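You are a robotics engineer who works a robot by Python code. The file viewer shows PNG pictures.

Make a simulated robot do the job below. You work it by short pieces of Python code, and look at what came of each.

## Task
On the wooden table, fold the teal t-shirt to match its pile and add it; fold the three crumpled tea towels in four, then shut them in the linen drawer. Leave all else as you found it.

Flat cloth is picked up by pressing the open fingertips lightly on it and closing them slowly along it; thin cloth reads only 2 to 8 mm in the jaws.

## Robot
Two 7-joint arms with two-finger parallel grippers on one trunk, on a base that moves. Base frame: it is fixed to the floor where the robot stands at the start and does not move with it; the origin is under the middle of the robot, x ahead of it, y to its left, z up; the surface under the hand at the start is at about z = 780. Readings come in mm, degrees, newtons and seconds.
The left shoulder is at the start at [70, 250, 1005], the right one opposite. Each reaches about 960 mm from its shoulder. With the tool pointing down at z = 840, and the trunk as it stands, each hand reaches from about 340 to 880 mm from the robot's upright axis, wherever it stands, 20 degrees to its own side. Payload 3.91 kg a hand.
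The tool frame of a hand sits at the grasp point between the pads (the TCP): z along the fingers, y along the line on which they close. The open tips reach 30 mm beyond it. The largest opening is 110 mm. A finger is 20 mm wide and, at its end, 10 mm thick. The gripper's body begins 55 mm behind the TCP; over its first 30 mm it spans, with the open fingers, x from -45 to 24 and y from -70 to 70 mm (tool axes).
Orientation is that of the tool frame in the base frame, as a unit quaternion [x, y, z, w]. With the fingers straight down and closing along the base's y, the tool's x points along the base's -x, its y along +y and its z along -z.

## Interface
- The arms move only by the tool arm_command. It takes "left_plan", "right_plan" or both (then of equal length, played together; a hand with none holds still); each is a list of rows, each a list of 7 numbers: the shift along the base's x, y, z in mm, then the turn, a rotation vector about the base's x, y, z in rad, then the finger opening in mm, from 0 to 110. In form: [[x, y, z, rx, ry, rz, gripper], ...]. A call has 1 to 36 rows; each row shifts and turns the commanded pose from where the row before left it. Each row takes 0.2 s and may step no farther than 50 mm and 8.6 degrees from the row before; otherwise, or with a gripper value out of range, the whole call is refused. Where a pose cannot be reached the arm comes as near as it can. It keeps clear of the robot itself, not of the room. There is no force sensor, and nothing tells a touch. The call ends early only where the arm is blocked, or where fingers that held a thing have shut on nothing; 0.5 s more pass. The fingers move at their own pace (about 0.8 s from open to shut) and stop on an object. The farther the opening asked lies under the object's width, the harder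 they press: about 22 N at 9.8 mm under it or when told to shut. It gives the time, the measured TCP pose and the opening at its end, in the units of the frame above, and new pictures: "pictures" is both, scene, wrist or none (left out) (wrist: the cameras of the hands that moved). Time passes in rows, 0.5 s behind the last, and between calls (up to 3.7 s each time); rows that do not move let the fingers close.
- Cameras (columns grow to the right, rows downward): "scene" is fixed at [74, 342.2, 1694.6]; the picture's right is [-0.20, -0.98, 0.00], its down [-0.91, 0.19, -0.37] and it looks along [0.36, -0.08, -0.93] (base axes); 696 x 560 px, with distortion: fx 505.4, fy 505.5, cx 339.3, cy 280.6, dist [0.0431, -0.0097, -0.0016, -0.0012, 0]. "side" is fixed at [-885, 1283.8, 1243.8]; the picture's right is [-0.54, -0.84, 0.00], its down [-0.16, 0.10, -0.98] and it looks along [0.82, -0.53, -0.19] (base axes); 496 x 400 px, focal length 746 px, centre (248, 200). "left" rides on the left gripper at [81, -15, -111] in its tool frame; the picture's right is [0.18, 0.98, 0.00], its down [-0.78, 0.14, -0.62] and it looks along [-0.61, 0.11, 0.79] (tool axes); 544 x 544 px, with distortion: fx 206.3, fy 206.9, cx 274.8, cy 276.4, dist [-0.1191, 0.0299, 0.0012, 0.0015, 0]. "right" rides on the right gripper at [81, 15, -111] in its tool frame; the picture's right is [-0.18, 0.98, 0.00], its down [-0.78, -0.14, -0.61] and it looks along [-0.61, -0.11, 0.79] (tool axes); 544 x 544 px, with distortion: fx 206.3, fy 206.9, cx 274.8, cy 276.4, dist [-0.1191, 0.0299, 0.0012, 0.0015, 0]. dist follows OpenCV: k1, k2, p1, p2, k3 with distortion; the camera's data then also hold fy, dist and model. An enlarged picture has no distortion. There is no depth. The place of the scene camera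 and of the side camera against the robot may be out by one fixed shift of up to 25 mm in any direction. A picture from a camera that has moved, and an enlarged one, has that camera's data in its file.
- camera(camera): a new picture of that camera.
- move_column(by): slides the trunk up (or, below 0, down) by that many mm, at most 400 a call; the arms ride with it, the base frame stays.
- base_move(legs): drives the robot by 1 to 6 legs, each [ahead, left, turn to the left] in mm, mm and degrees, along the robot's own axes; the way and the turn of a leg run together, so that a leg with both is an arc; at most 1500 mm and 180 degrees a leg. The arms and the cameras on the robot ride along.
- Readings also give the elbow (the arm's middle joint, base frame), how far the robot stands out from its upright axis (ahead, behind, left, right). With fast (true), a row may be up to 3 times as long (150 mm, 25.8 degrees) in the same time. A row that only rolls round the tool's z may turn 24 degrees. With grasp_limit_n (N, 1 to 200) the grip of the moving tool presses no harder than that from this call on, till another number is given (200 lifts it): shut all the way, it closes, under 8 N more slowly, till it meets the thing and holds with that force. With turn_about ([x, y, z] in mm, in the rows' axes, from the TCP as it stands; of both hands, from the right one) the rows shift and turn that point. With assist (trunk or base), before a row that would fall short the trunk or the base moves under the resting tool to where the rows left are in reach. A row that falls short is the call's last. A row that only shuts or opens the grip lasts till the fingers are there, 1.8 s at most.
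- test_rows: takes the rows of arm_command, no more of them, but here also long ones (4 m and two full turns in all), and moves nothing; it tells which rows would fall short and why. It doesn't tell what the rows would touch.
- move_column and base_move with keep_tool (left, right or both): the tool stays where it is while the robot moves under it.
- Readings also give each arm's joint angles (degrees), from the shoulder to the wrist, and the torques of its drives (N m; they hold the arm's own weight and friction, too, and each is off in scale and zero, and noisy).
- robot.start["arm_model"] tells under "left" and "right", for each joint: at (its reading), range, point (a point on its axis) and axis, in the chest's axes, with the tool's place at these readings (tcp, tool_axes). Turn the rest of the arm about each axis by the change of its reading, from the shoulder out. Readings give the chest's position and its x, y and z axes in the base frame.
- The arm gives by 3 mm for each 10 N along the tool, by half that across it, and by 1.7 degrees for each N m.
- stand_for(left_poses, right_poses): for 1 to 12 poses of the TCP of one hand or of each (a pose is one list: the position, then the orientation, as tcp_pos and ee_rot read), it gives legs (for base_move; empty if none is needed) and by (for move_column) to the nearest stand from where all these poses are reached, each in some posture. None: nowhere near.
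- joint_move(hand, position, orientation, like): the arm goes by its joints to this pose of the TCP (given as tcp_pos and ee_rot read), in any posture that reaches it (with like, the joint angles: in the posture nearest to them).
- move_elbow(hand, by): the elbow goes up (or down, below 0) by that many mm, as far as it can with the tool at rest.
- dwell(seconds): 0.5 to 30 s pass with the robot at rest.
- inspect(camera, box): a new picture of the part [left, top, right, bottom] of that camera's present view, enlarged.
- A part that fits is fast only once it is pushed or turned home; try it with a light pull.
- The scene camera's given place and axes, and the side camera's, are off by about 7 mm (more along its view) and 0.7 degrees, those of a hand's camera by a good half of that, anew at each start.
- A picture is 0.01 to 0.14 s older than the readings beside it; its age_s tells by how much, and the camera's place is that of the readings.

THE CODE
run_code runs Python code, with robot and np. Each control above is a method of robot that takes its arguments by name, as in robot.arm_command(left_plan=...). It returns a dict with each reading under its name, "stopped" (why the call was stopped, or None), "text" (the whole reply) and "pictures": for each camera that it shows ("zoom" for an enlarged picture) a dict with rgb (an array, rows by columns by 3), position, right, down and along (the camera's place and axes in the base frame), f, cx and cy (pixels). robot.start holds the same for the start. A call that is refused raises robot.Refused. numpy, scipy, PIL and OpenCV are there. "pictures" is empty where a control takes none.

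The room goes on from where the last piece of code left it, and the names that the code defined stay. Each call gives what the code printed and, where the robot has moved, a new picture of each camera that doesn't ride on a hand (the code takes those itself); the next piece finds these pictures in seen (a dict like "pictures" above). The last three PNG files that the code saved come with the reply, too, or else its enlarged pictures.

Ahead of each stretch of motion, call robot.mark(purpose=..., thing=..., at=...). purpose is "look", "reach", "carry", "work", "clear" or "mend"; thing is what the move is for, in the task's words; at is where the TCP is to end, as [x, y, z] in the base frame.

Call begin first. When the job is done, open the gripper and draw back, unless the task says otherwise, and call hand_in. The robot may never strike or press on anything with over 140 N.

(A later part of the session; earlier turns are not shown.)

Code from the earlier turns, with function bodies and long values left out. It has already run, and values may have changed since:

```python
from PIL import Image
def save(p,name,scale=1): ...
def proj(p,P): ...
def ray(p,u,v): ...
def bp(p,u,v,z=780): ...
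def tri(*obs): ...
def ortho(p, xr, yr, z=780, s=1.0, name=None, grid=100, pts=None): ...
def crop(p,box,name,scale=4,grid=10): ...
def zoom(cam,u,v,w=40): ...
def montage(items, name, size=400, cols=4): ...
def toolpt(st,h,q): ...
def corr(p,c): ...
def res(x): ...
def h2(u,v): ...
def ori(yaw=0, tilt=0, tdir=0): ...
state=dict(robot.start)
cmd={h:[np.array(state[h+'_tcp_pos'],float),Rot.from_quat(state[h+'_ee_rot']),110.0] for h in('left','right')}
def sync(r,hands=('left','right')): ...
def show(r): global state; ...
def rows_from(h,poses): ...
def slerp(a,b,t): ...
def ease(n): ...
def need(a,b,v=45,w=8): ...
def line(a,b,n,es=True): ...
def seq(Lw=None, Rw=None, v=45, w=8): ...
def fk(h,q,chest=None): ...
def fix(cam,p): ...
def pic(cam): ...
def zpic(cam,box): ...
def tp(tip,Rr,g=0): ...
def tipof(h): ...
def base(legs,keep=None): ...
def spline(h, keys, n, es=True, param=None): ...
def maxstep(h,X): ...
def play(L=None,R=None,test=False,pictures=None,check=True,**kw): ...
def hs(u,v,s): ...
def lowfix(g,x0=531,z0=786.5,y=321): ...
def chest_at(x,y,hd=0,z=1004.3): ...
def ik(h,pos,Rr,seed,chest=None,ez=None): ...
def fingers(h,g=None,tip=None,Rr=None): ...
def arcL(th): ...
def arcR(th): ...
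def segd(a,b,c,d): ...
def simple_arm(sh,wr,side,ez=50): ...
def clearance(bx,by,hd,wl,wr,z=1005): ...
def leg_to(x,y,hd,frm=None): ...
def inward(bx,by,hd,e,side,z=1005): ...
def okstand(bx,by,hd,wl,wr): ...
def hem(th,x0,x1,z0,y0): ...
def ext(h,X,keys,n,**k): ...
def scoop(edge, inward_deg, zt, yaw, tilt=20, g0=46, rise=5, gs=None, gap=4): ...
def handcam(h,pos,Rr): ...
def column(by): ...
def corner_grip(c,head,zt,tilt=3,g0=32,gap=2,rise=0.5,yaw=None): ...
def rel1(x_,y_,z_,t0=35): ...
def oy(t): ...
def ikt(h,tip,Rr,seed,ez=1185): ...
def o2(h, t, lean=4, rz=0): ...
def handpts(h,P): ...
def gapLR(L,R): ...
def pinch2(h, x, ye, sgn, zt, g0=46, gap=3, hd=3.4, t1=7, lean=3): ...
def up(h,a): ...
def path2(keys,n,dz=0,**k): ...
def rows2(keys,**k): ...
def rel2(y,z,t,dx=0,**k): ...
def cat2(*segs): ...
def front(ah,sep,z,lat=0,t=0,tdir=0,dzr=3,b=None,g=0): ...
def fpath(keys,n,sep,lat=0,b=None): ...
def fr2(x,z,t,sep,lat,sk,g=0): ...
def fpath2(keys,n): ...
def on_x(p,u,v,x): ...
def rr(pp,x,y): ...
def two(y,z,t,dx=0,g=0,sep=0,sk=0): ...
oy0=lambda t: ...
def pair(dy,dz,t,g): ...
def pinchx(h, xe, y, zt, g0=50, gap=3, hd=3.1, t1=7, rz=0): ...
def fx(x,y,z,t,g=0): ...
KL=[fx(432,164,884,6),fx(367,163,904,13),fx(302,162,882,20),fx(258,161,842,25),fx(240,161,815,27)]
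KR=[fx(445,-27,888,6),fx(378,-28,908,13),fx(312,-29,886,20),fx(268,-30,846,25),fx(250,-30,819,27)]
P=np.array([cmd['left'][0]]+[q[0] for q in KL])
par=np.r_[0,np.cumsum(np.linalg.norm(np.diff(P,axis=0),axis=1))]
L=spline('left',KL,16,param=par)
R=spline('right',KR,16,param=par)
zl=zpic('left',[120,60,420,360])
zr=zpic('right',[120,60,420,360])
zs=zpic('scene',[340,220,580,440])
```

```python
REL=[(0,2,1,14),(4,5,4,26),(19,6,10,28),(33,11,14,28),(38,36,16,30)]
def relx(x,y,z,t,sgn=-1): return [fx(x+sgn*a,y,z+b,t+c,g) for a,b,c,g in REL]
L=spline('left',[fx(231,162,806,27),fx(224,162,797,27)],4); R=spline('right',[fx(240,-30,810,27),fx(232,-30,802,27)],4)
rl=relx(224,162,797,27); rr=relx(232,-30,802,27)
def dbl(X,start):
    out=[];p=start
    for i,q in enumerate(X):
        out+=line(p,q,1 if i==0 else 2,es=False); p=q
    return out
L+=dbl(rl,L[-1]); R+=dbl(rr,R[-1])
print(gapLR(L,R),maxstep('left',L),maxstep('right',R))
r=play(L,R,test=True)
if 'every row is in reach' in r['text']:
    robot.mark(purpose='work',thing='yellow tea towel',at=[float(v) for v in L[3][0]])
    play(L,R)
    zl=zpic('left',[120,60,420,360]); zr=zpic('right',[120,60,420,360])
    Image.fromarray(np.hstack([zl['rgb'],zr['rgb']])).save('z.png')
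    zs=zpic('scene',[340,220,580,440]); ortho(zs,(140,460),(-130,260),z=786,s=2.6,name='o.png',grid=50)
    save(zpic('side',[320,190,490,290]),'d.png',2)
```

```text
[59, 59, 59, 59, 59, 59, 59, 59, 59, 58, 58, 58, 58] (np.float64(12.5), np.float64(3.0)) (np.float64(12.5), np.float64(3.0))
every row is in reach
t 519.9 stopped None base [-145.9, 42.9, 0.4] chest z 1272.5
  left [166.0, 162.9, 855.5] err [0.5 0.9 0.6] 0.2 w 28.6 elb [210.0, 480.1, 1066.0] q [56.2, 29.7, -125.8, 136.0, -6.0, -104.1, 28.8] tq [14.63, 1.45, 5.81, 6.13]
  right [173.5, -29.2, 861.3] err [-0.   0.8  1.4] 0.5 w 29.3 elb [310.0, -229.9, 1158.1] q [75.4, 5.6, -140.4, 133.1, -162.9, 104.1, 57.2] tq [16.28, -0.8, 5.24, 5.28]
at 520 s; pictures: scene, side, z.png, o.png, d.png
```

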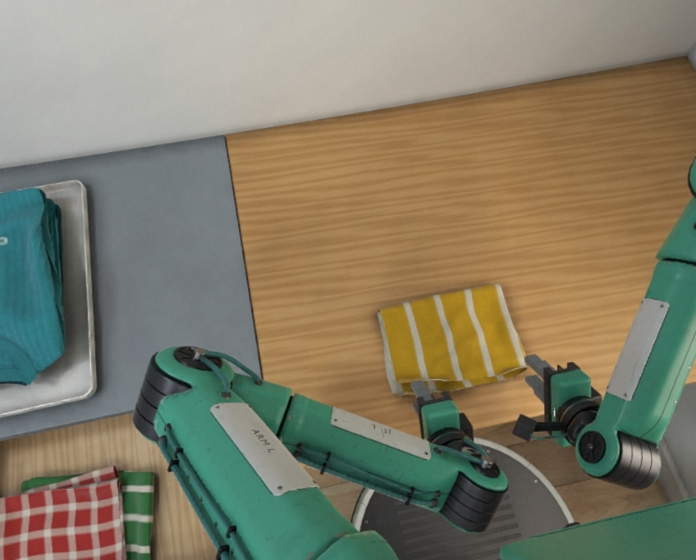

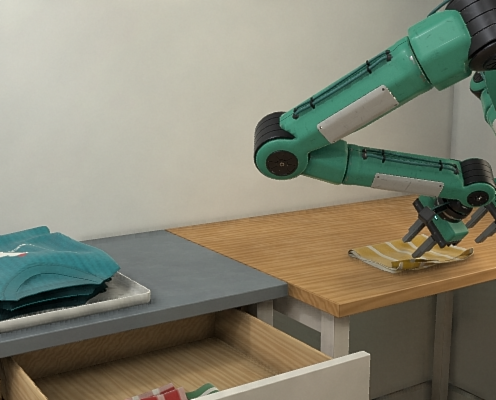

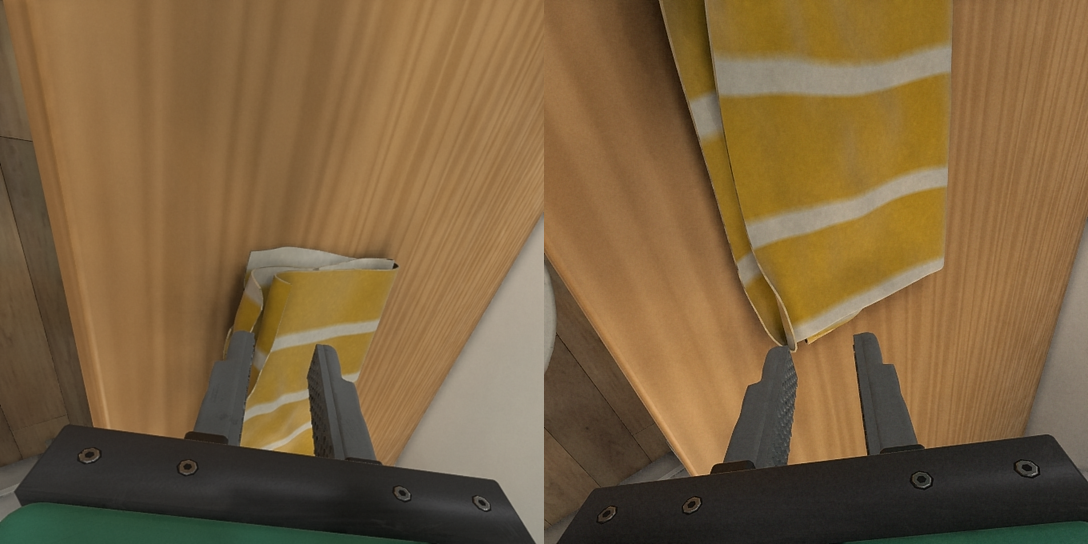

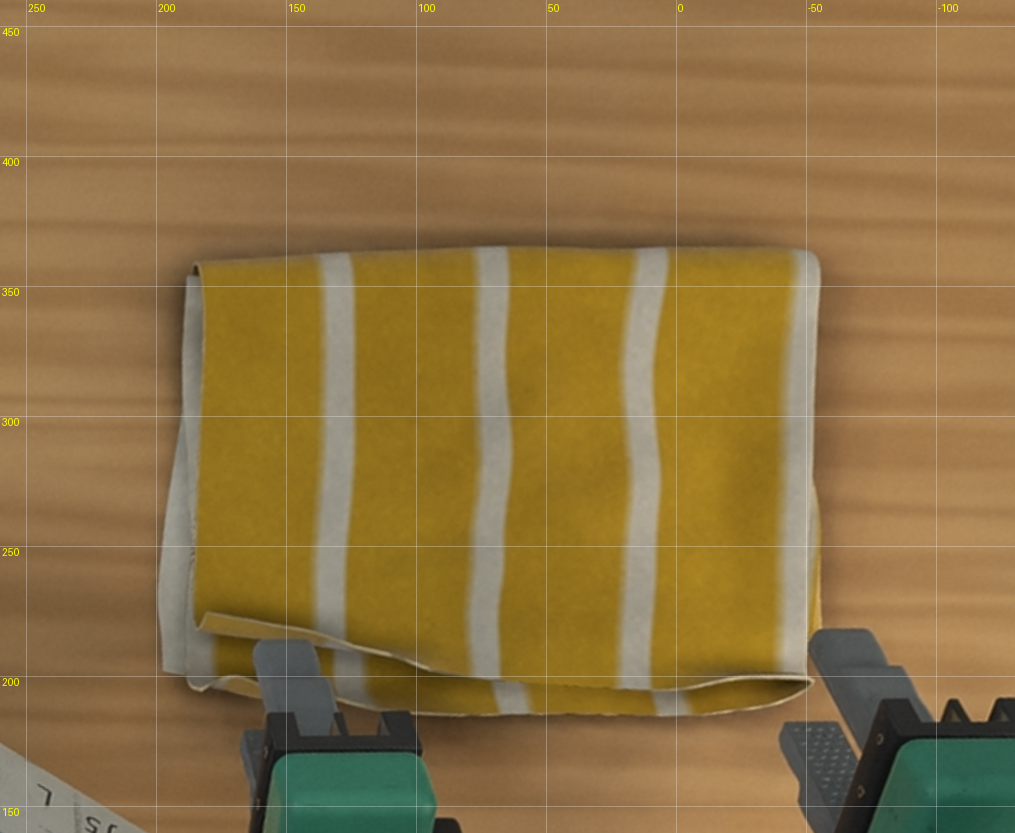

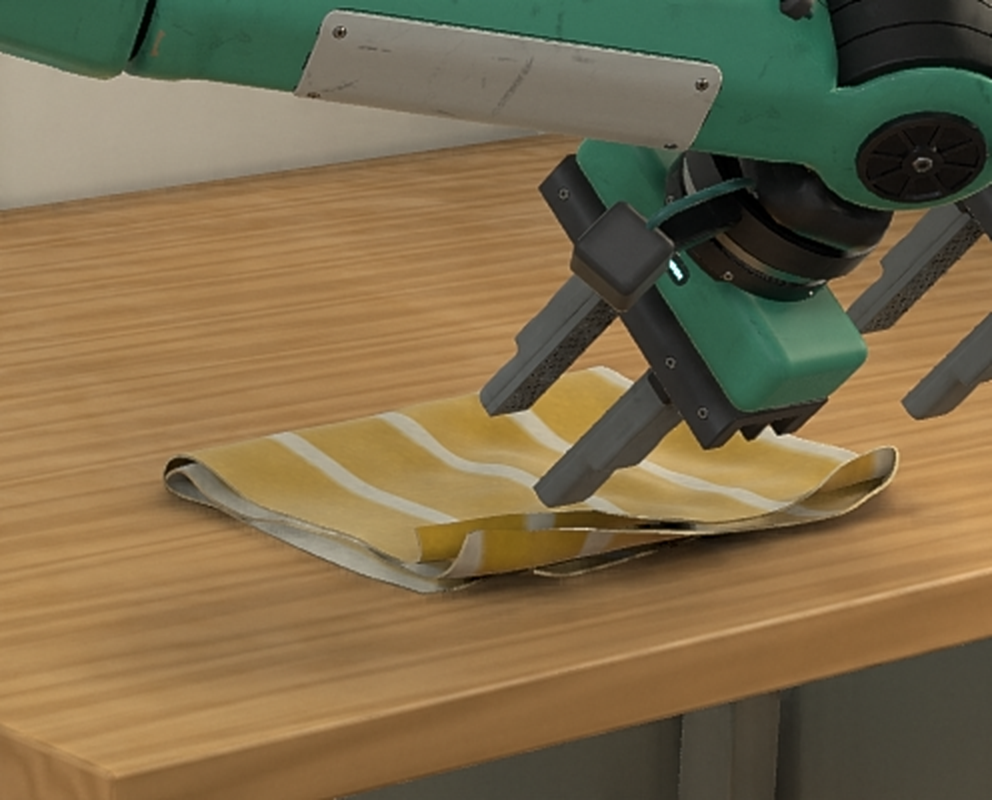

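```python
atL,clL=pinchx('left',358,160,776.3,g0=54,hd=6,t1=13); atR,clR=pinchx('right',362,-27,779.8,g0=54,hd=6,t1=13)
L=spline('left',[fx(255,161,850,22,42),atL(54,42)],10); R=spline('right',[fx(261,-29,854,22,42),atR(54,42)],10)
print(gapLR(L,R),maxstep('left',L),maxstep('right',R))
robot.mark(purpose='reach',thing='yellow tea towel',at=[float(v) for v in atL(54)[0]])
play(L,R)
zl=zpic('left',[150,110,400,360]); zr=zpic('right',[150,110,400,360])
a=ortho(zl,(280,420),(90,230),z=787,s=4,name='a.png',grid=20); b=ortho(zr,(280,420),(-90,50),z=787,s=4,name='b.png',grid=20)
Image.fromarray(np.hstack([zl['rgb'],zr['rgb']])).save('z.png')
Image.fromarray(np.hstack([np.array(Image.open('a.png')),np.array(Image.open('b.png'))])).save('ab.png')
save(zpic('side',[320,200,490,290]),'d.png',2)
```

```text
[58, 58, 58, 57, 57, 57, 56, 56, 55, 55] (np.float64(22.1), np.float64(5.4)) (np.float64(21.5), np.float64(5.4))
t 523.1 stopped None base [-145.9, 42.9, 0.4] chest z 1274.7
  left [336.8, 161.2, 851.0] err [-0.1  1.2 -0. ] 0.2 w 53.5 elb [249.0, 497.0, 1162.0] q [71.7, 32.8, -103.1, 104.4, 73.5, -73.6, -15.3] tq [23.48, 1.41, 10.28, 1.97]
  right [341.0, -26.7, 855.6] err [0.1 0.3 1.1] 0.3 w 53.0 elb [308.0, -329.0, 1256.0] q [88.9, 20.7, -124.6, 101.8, -93.2, 56.8, -8.9] tq [23.66, -0.25, 8.37, 1.57]
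at 523 s; pictures: scene, side, z.png, ab.png, d.png
```

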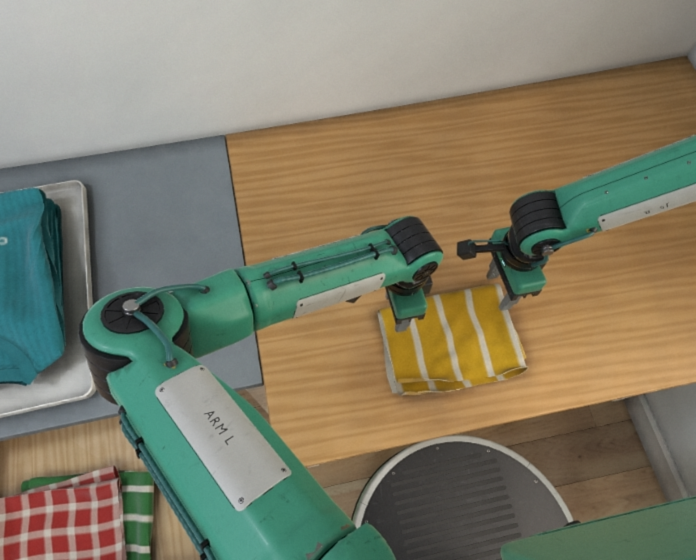

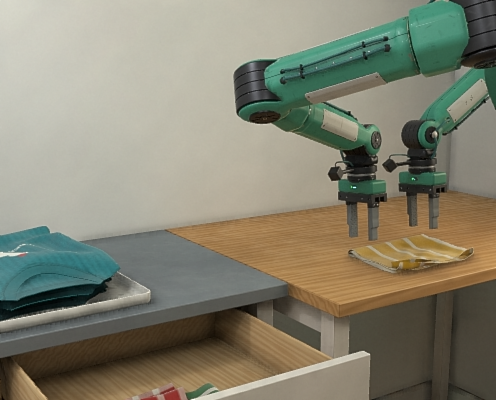

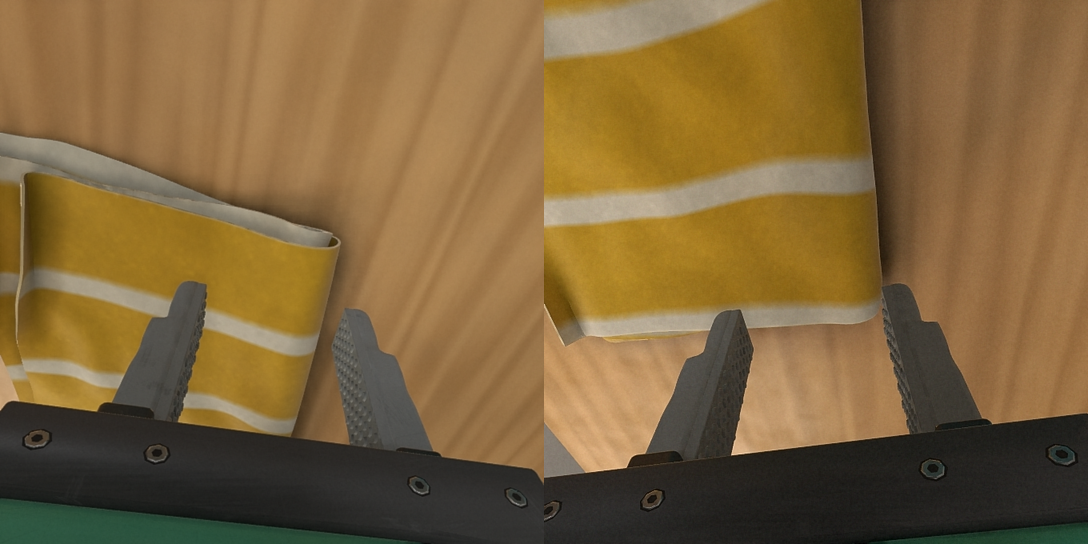

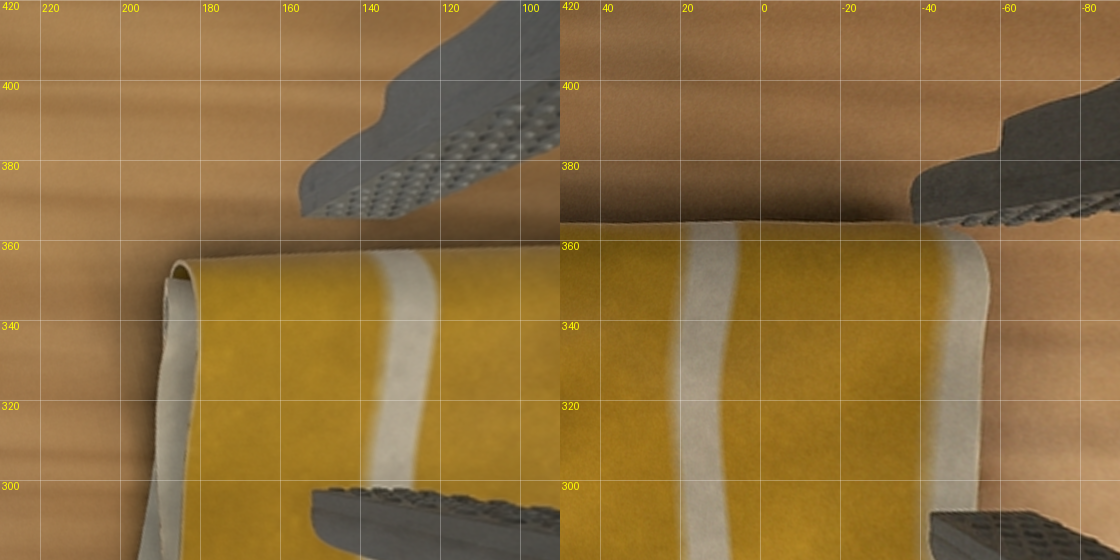

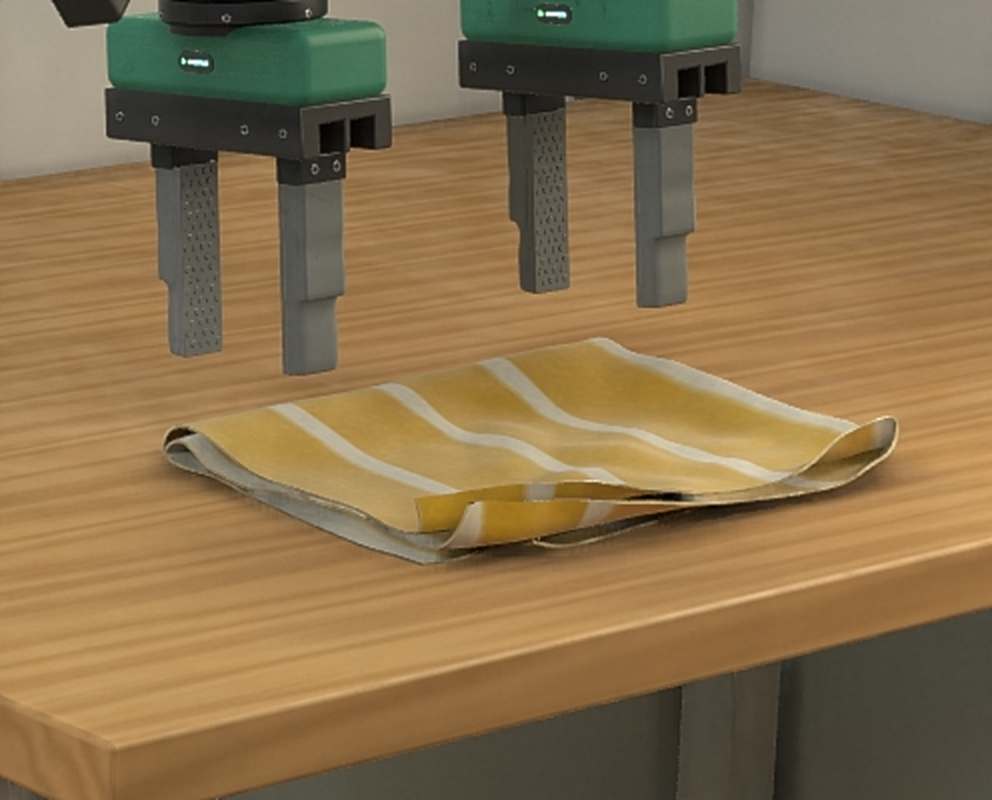

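```python
atL,clL=pinchx('left',356.5,158,776.3,g0=54,hd=6,t1=13); atR,clR=pinchx('right',364.5,-27,779.8,g0=54,hd=6,t1=13)
L=spline('left',[atL(54,16),atL(54,0)],5); R=spline('right',[atR(54,16),atR(54,0)],5)
robot.mark(purpose='reach',thing='yellow tea towel',at=[float(v) for v in clL[-1][0]])
play(L+[L[-1]]+clL,R+[R[-1]]+clR)
zl=zpic('left',[200,170,350,320]); zr=zpic('right',[200,170,350,320])
Image.fromarray(np.hstack([zl['rgb'],zr['rgb']])).save('z.png')
save(zpic('side',[335,205,465,280]),'d.png',2)
```

```text
t 526.6 stopped None base [-145.9, 43.0, 0.4] chest z 1272.4
  left [323.7, 159.0, 811.8] err [1.9 1.  3.5] 0.6 w 11.5 elb [247.8, 483.0, 1137.9] q [68.4, 30.6, -103.9, 98.5, 78.7, -73.1, -20.1] tq [18.13, -0.29, 5.69, 3.55]
  right [330.4, -26.0, 815.1] err [0.6 1.  3.3] 0.3 w 8.6 elb [307.0, -320.1, 1220.0] q [83.7, 19.3, -124.4, 95.1, -85.6, 57.4, -17.1] tq [20.8, 0.45, 6.15, 0.06]
at 527 s; pictures: scene, side, z.png, d.png
```

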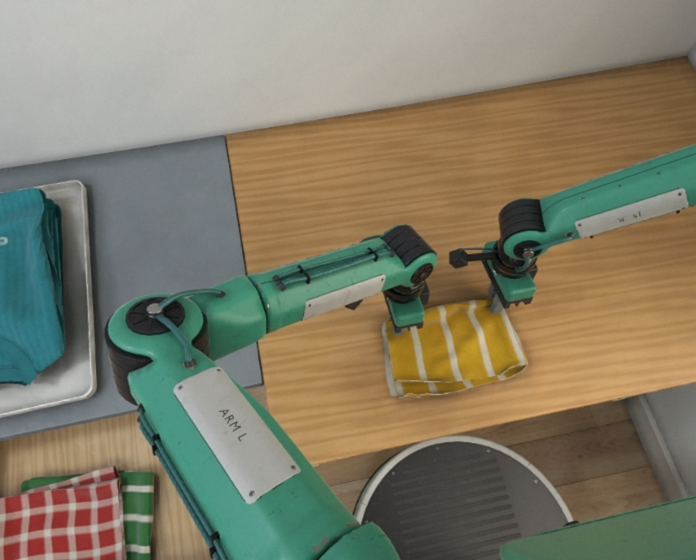

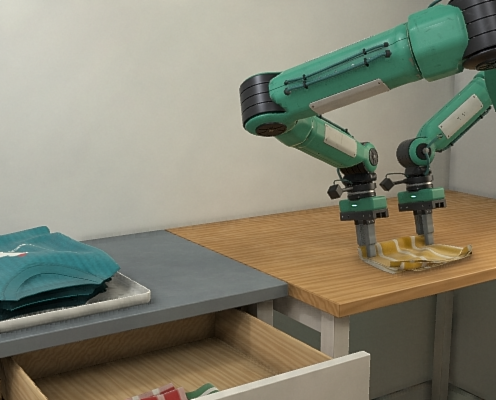

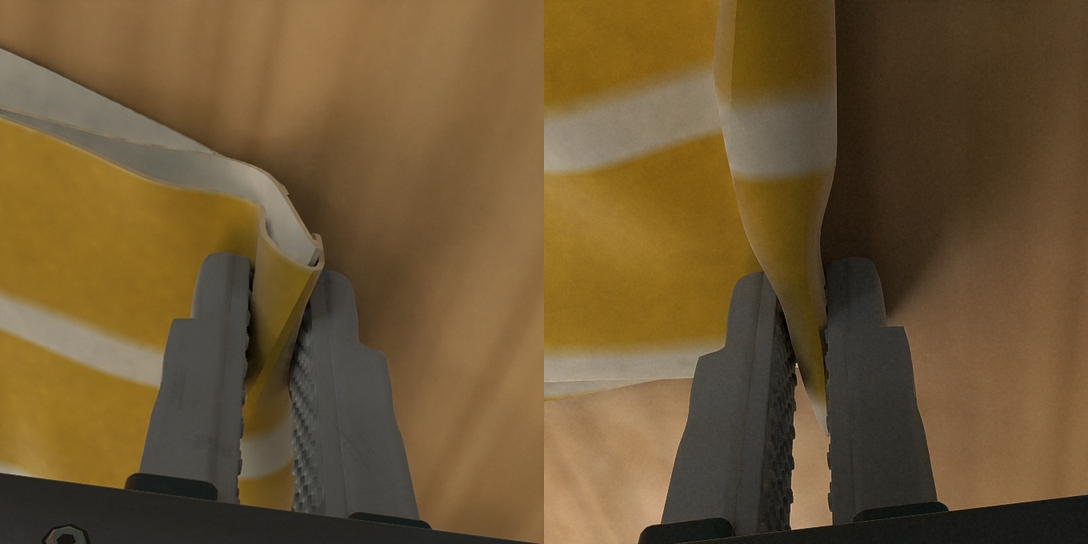

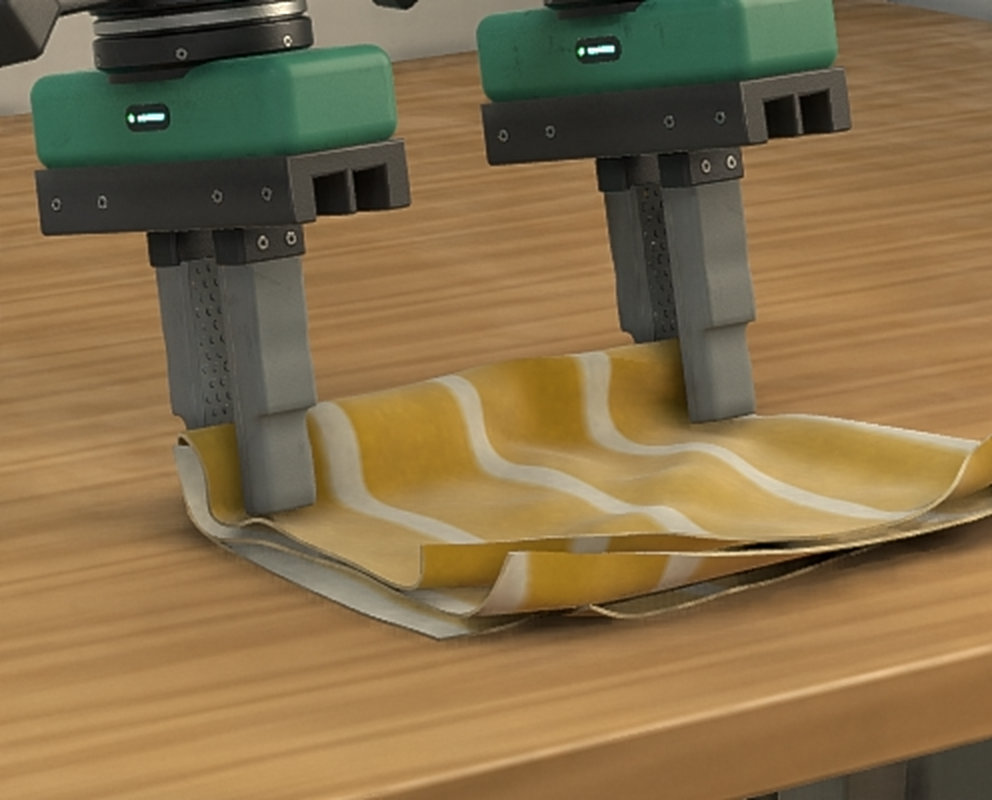

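```python
for h in cmd: print(cmd[h][0]+cmd[h][1].apply([0,0,30]))
L=spline('left',[fx(314,158,790,-8)],3); R=spline('right',[fx(322,-27,793.5,-8)],3)
robot.mark(purpose='carry',thing='yellow tea towel',at=[250,158,1000])
play(L+[L[-1]]*2,R+[R[-1]]*2)
zl=zpic('left',[200,170,350,320]); zr=zpic('right',[200,170,350,320])
Image.fromarray(np.hstack([zl['rgb'],zr['rgb']])).save('z.png')
save(zpic('side',[345,215,425,275]),'d.png',2)
```

```text
[315.028 158.    779.074]
[323.028 -27.    782.574]
t 527.8 stopped None base [-145.9, 42.9, 0.4] chest z 1272.3
  left [318.5, 158.8, 820.3] err [0.3 0.8 0.6] 0.5 w 11.0 elb [246.1, 491.0, 1143.9] q [69.2, 31.8, -104.6, 103.0, 73.4, -72.4, -15.3] tq [23.48, 0.96, 10.13, 1.93]
  right [326.0, -26.6, 824.7] err [-0.2  0.4  1.5] 0.3 w 6.2 elb [308.0, -322.1, 1235.0] q [86.1, 19.5, -126.0, 100.1, -92.6, 55.4, -9.4] tq [23.2, 0.43, 8.22, 0.2]
at 528 s; pictures: scene, side, z.png, d.png
```

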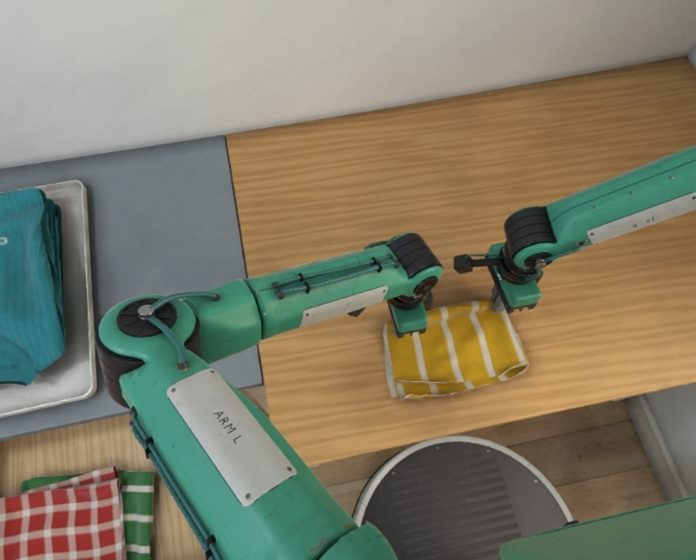

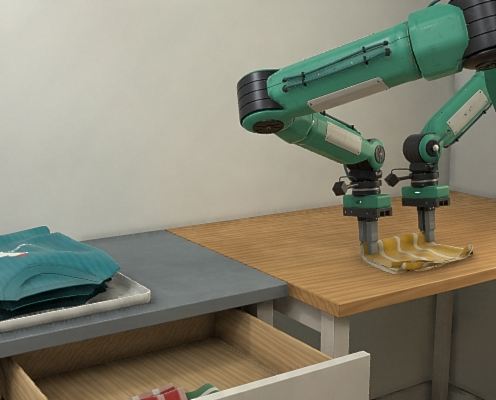

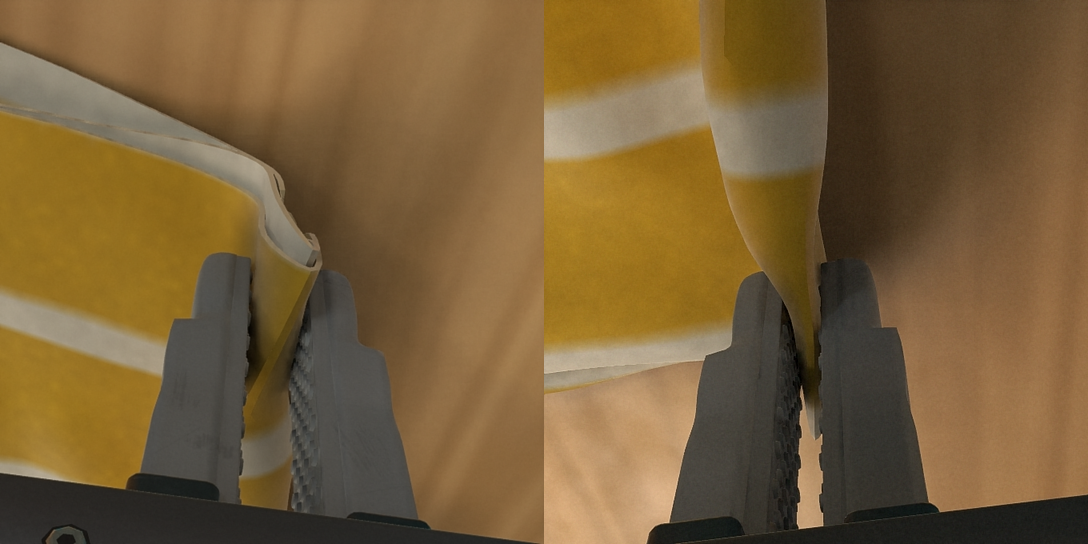

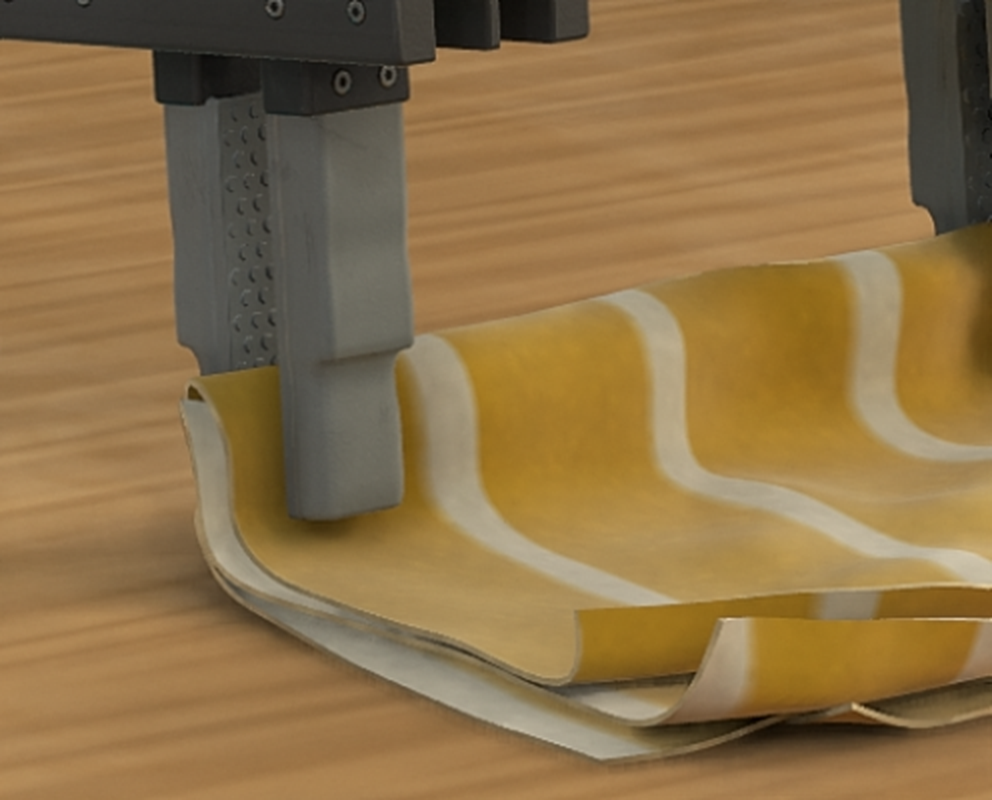

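```python
def at2(g,t,xo,y=158,zt=777.6,grip=None):
    tr=np.radians(t); outer=np.array([xo,y,zt+10*np.sin(tr)])
    return tp(outer+[-g/2*np.cos(tr),0,g/2*np.sin(tr)],ori(-90,t,180),g if grip is None else grip)
L=line(cmd['left'],at2(11,5,320.5,grip=0),2)+[at2(18,6,320.5)]+line(at2(18,6,320.5),at2(18,30,318.5),4)+[at2(13,32,315),at2(8,33,312,grip=0),at2(8,33,312,grip=0),at2(8,33,312,grip=0)]
print(maxstep('left',L),gapLR(L,[cmd['right']]*len(L)))
robot.mark(purpose='mend',thing='yellow tea towel',at=[float(v) for v in L[-1][0]])
play(L,None)
zl=zpic('left',[200,170,350,320]); save(zl,'z.png',1.5)
save(zpic('side',[335,205,465,280]),'d.png',2)
```

```text
(np.float64(5.4), np.float64(8.0)) [59, 63, 64, 60, 57, 58, 61, 61, 60, 60, 60]
t 530.1 stopped None base [-145.9, 42.9, 0.4] chest z 1272.3
  left [325.4, 158.2, 811.4] err [0.4 0.2 1. ] 0.4 w 6.0 elb [258.0, 453.2, 1122.1] q [66.5, 25.8, -101.2, 83.8, 98.8, -84.3, -33.9] tq [24.51, 0.76, 8.61, 1.84]
  right [325.7, -27.0, 824.3] err [-0.5  0.   1.1] 0.3 w 6.2 elb [308.0, -322.1, 1235.0] q [86.1, 19.6, -126.1, 100.1, -92.7, 55.3, -9.4] tq [23.13, 1.42, 7.43, 1.09]
at 530 s; pictures: scene, side, z.png, d.png
```

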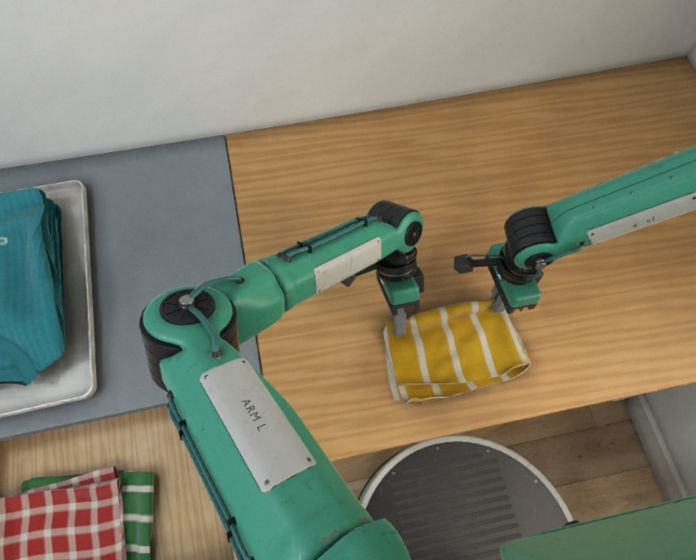

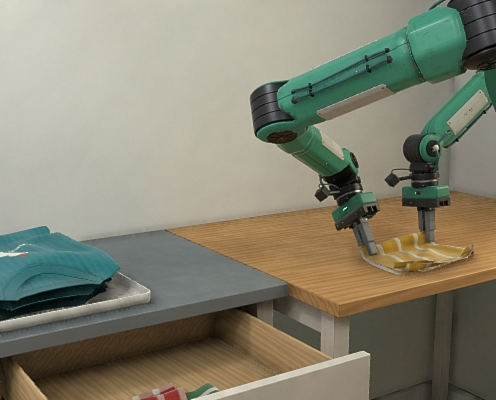

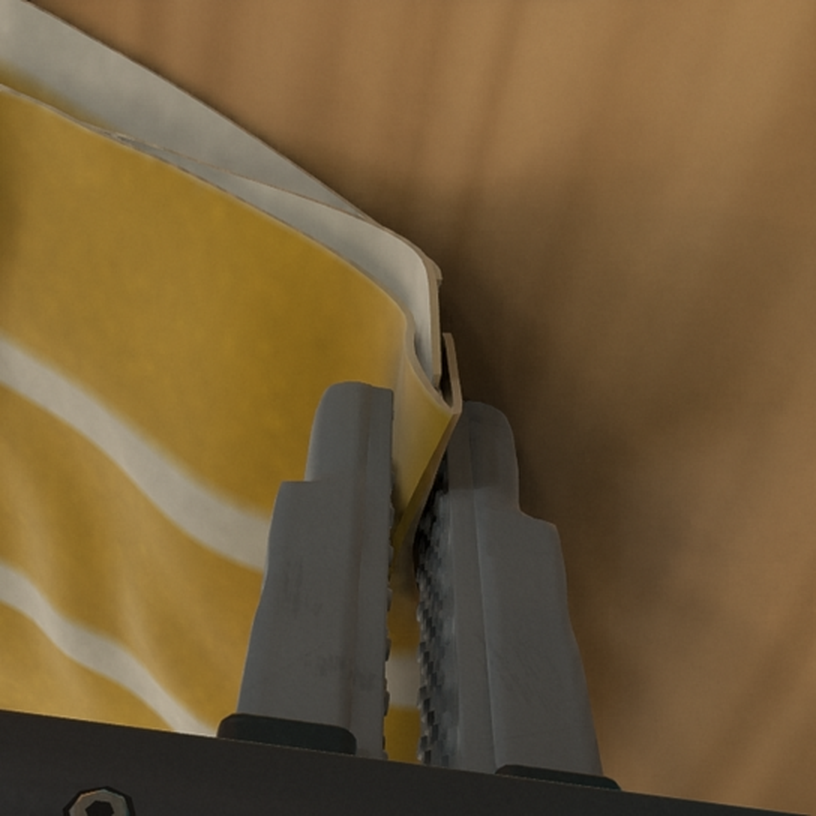

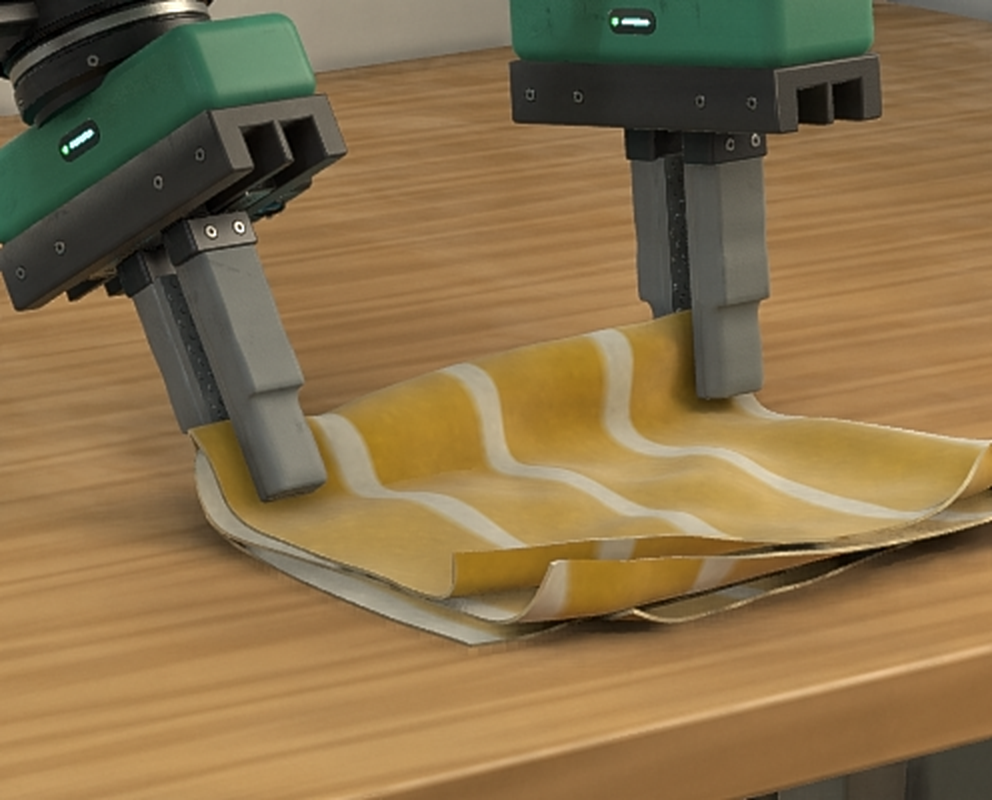

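```python
KL=[fx(300,158,830,-20),fx(278,158,890,-6),fx(272,158,935,0)]
KR=[fx(308,-27,836,-6),fx(281,-27,893,-2),fx(272,-27,938,0)]
P=np.array([cmd['left'][0]]+[q[0] for q in KL]); par=np.r_[0,np.cumsum(np.linalg.norm(np.diff(P,axis=0),axis=1))]
L=spline('left',KL,11,param=par); R=spline('right',KR,11,param=par)
print(gapLR(L,R),maxstep('left',L),maxstep('right',R))
robot.mark(purpose='carry',thing='yellow tea towel',at=[float(v) for v in L[-1][0]])
play(L,R)
zl=zpic('left',[180,140,380,340]); zr=zpic('right',[180,140,380,340])
Image.fromarray(np.hstack([zl['rgb'],zr['rgb']])).save('z.png')
save(zpic('side',[320,140,490,280]),'d.png',2)
```

```text
[63, 59, 56, 53, 52, 51, 51, 51, 51, 51, 52] (np.float64(16.6), np.float64(4.3)) (np.float64(16.7), np.float64(1.0))
t 532.9 stopped None base [-145.9, 42.9, 0.4] chest z 1273.0
  left [272.5, 159.3, 966.0] err [0.5 1.3 1. ] 0.2 w 5.0 elb [246.1, 523.0, 1218.0] q [81.0, 37.4, -100.4, 125.6, 74.5, -81.7, -0.4] tq [21.43, 0.97, 9.65, 1.51]
  right [272.1, -27.0, 968.6] err [0.1 0.  0.6] 0.2 w 4.8 elb [295.0, -348.9, 1341.0] q [102.1, 23.8, -122.3, 123.4, -96.0, 61.3, 8.4] tq [20.23, 0.67, 8.28, 0.5]
at 533 s; pictures: scene, side, z.png, d.png
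```

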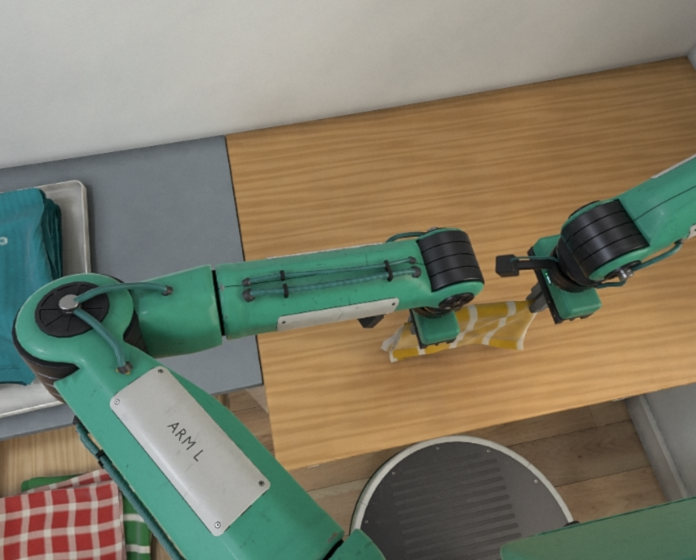

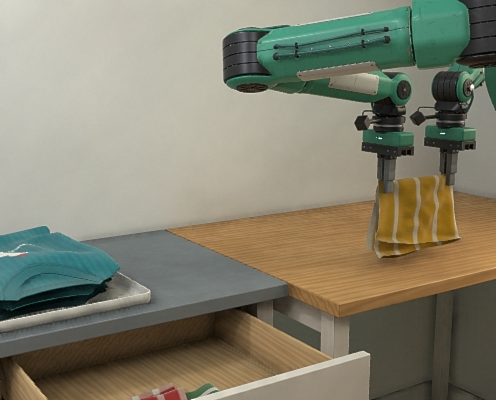

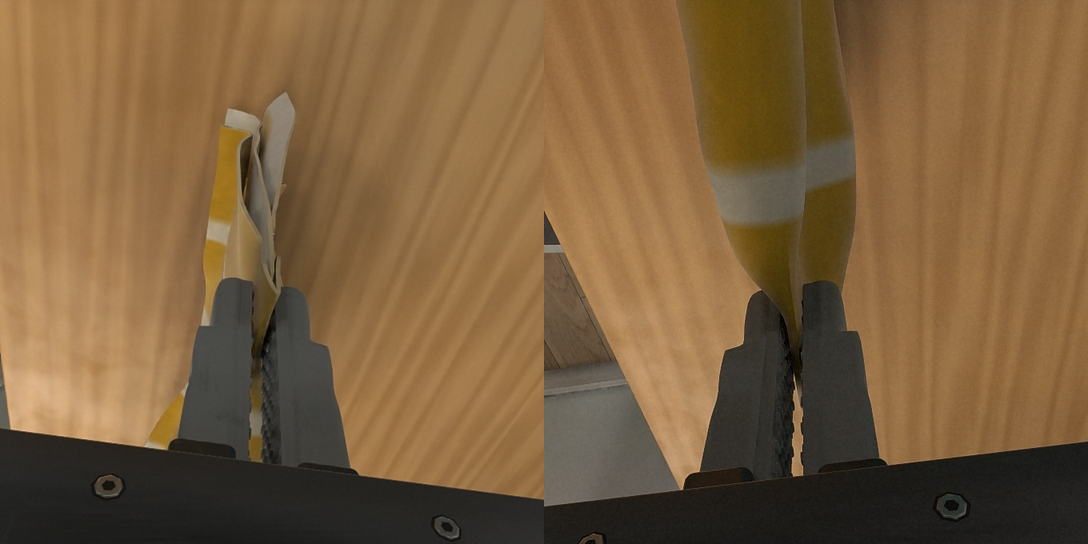

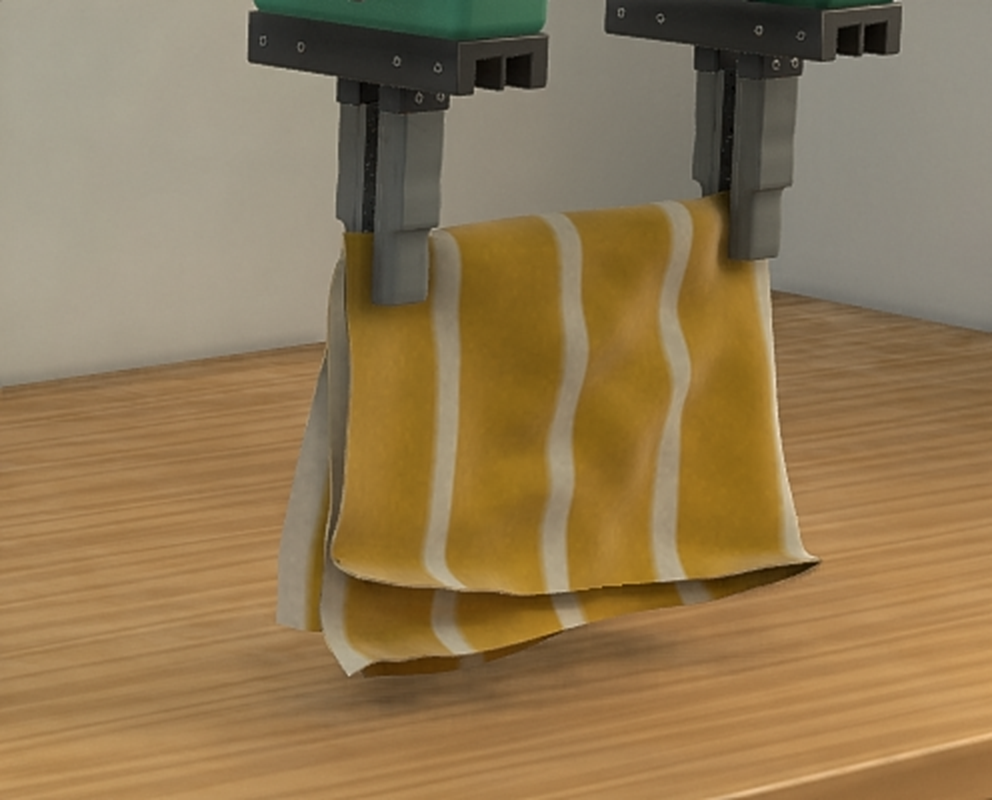

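```python
zd=zpic('side',[360,170,410,220]); save(zd,'d.png',1.5)
zl=zpic('left',[235,165,315,265]); save(zl,'z.png',1.5)
zd=zpic('side',[320,140,490,280]); zl=zpic('left',[180,140,380,340])
print(tri((zd,350/2,675/2),(zl,228,108)), tri((zd,277/2,627/2),(zl,287,93)))
# IK for the drawer stand, expressed at the present stand
bx,by=-400,793
dx,dy=-145.9-bx,42.9-by
for h,y in(('left',158),('right',-27)):
    q=np.array(state[h+'_joint angles'])
    for (x,z,t) in[(18,935,0),(25,830,0),(70,745,0),(165,692,-5),(190,730,-5)]:
        P=fx(x+dx,y,z,t); q,e,pts=ik(h,P[0],P[1],q); print(h,(x,z,t),q,e,(pts[3]-[dx,dy,0]).round())
```

```text
(array([250.498, 190.118, 799.894]), [0.8, 0.8]) (array([276.288, 203.767, 814.599]), [0.9, 0.9])
left (18, 935, 0) [  80.7   37.5 -100.4  125.2   74.5  -81.2   -1. ] 0.0 [  -7. 1273. 1217.]
left (25, 830, 0) [  71.8   35.1 -106.4  116.5   63.7  -73.6   -3.1] 0.0 [ -12. 1259. 1163.]
left (70, 745, 0) [  66.2   30.7 -108.3  100.8   61.8  -65.8  -10.9] 0.0 [ -10. 1232. 1125.]
left (165, 692, -5) [  62.6   21.6 -103.3   73.    74.7  -63.9  -33.1] 0.0 [   3. 1174. 1095.]
left (190, 730, -5) [  65.8   21.8 -101.7   73.    77.4  -67.1  -34.9] 0.0 [  13. 1175. 1115.]
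right (18, 935, 0) [ 101.5   23.5 -122.5  122.6  -96.2   61.     8.2] 0.0 [  44.  401. 1336.]
right (25, 830, 0) [  90.5   20.2 -128.1  114.1 -107.2   55.8    9.6] 0.0 [  56.  422. 1263.]
right (70, 745, 0) [  82.2   17.  -130.2   98.6 -107.4   50.1    1.2] 0.0 [  57.  443. 1207.]
right (165, 692, -5) [  72.8   13.1 -122.3   70.9  -90.9   53.2  -27.9] 0.0 [  48.  471. 1146.]
right (190, 730, -5) [  75.9   13.7 -120.4   70.9  -88.    56.5  -30.5] 0.0 [  54.  467. 1167.]
at 534 s; pictures: d.png, z.png
```

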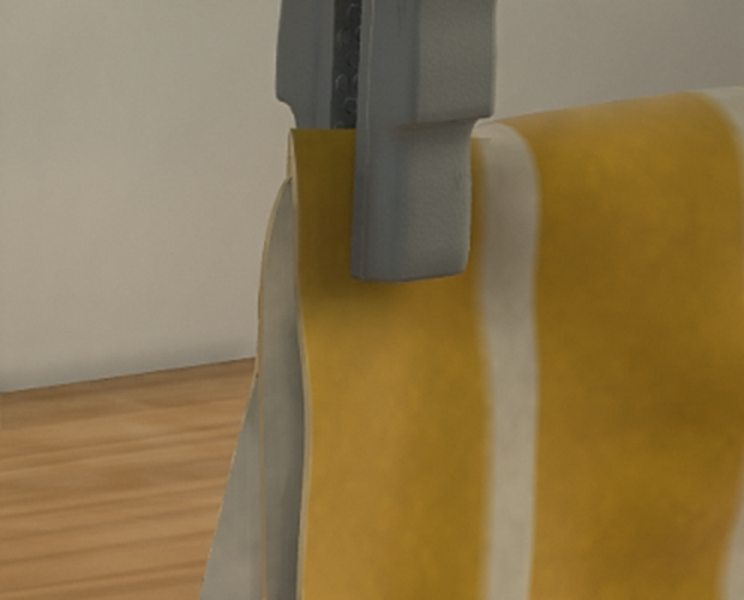

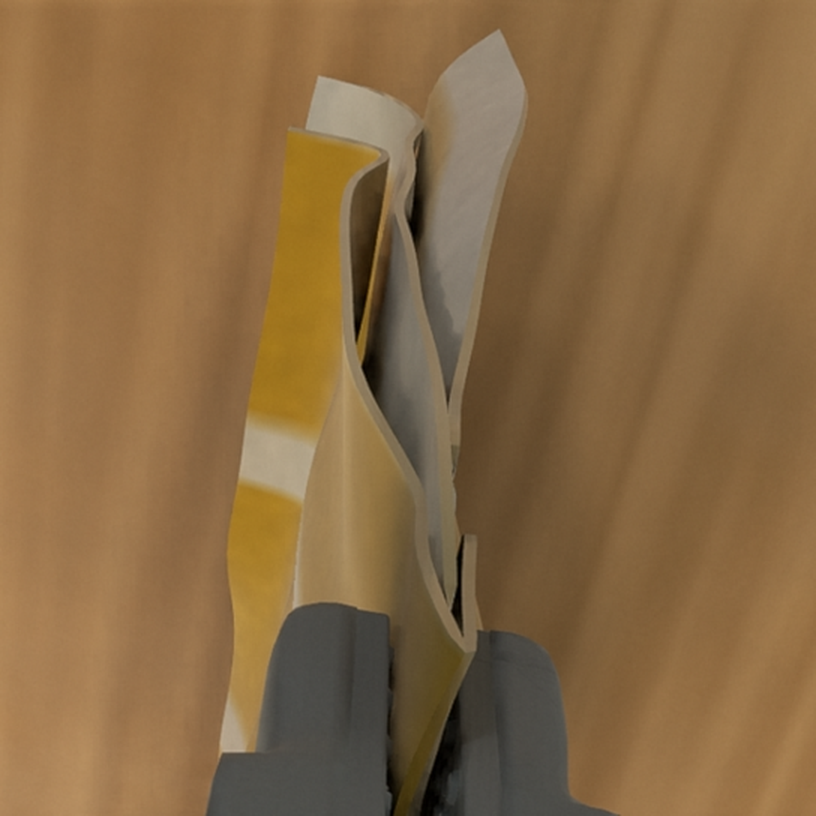

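```python
l1=leg_to(-335,330,0.2); l2=leg_to(-400,793,0,frm=(-335,330,0.2)); print(l1,l2)
robot.mark(purpose='carry',thing='yellow tea towel',at=[18,908,965])
base([l1,l2])
zl=zpic('left',[120,60,420,360]); zr=zpic('right',[120,60,420,360])
Image.fromarray(np.hstack([zl['rgb'],zr['rgb']])).save('z.png')
save(pic('left'),'l.png',1.5)
```

```text
[-187.59425788877132, 288.08633152492706, -0.2] [-64.19184655587227, 463.1129762750662, -0.2]
t 539.5 stopped None base [-403.4, 790.8, 0.1] chest z 1272.9
  left [16.7, 903.5, 965.6] err [0. 0. 0.] 0.0 w 5.0 elb [-8.0, 1267.0, 1217.9] q [81.0, 37.3, -100.5, 125.8, 74.1, -81.7, -0.2] tq [21.38, 0.81, 10.0, 1.54]
  right [15.5, 717.9, 969.0] err [0. 0. 0.] 0.0 w 4.8 elb [37.1, 394.9, 1341.1] q [102.1, 23.8, -122.3, 123.4, -96.0, 61.3, 8.4] tq [21.21, 0.02, 8.46, -0.02]
at 540 s; pictures: scene, side, z.png, l.png
```

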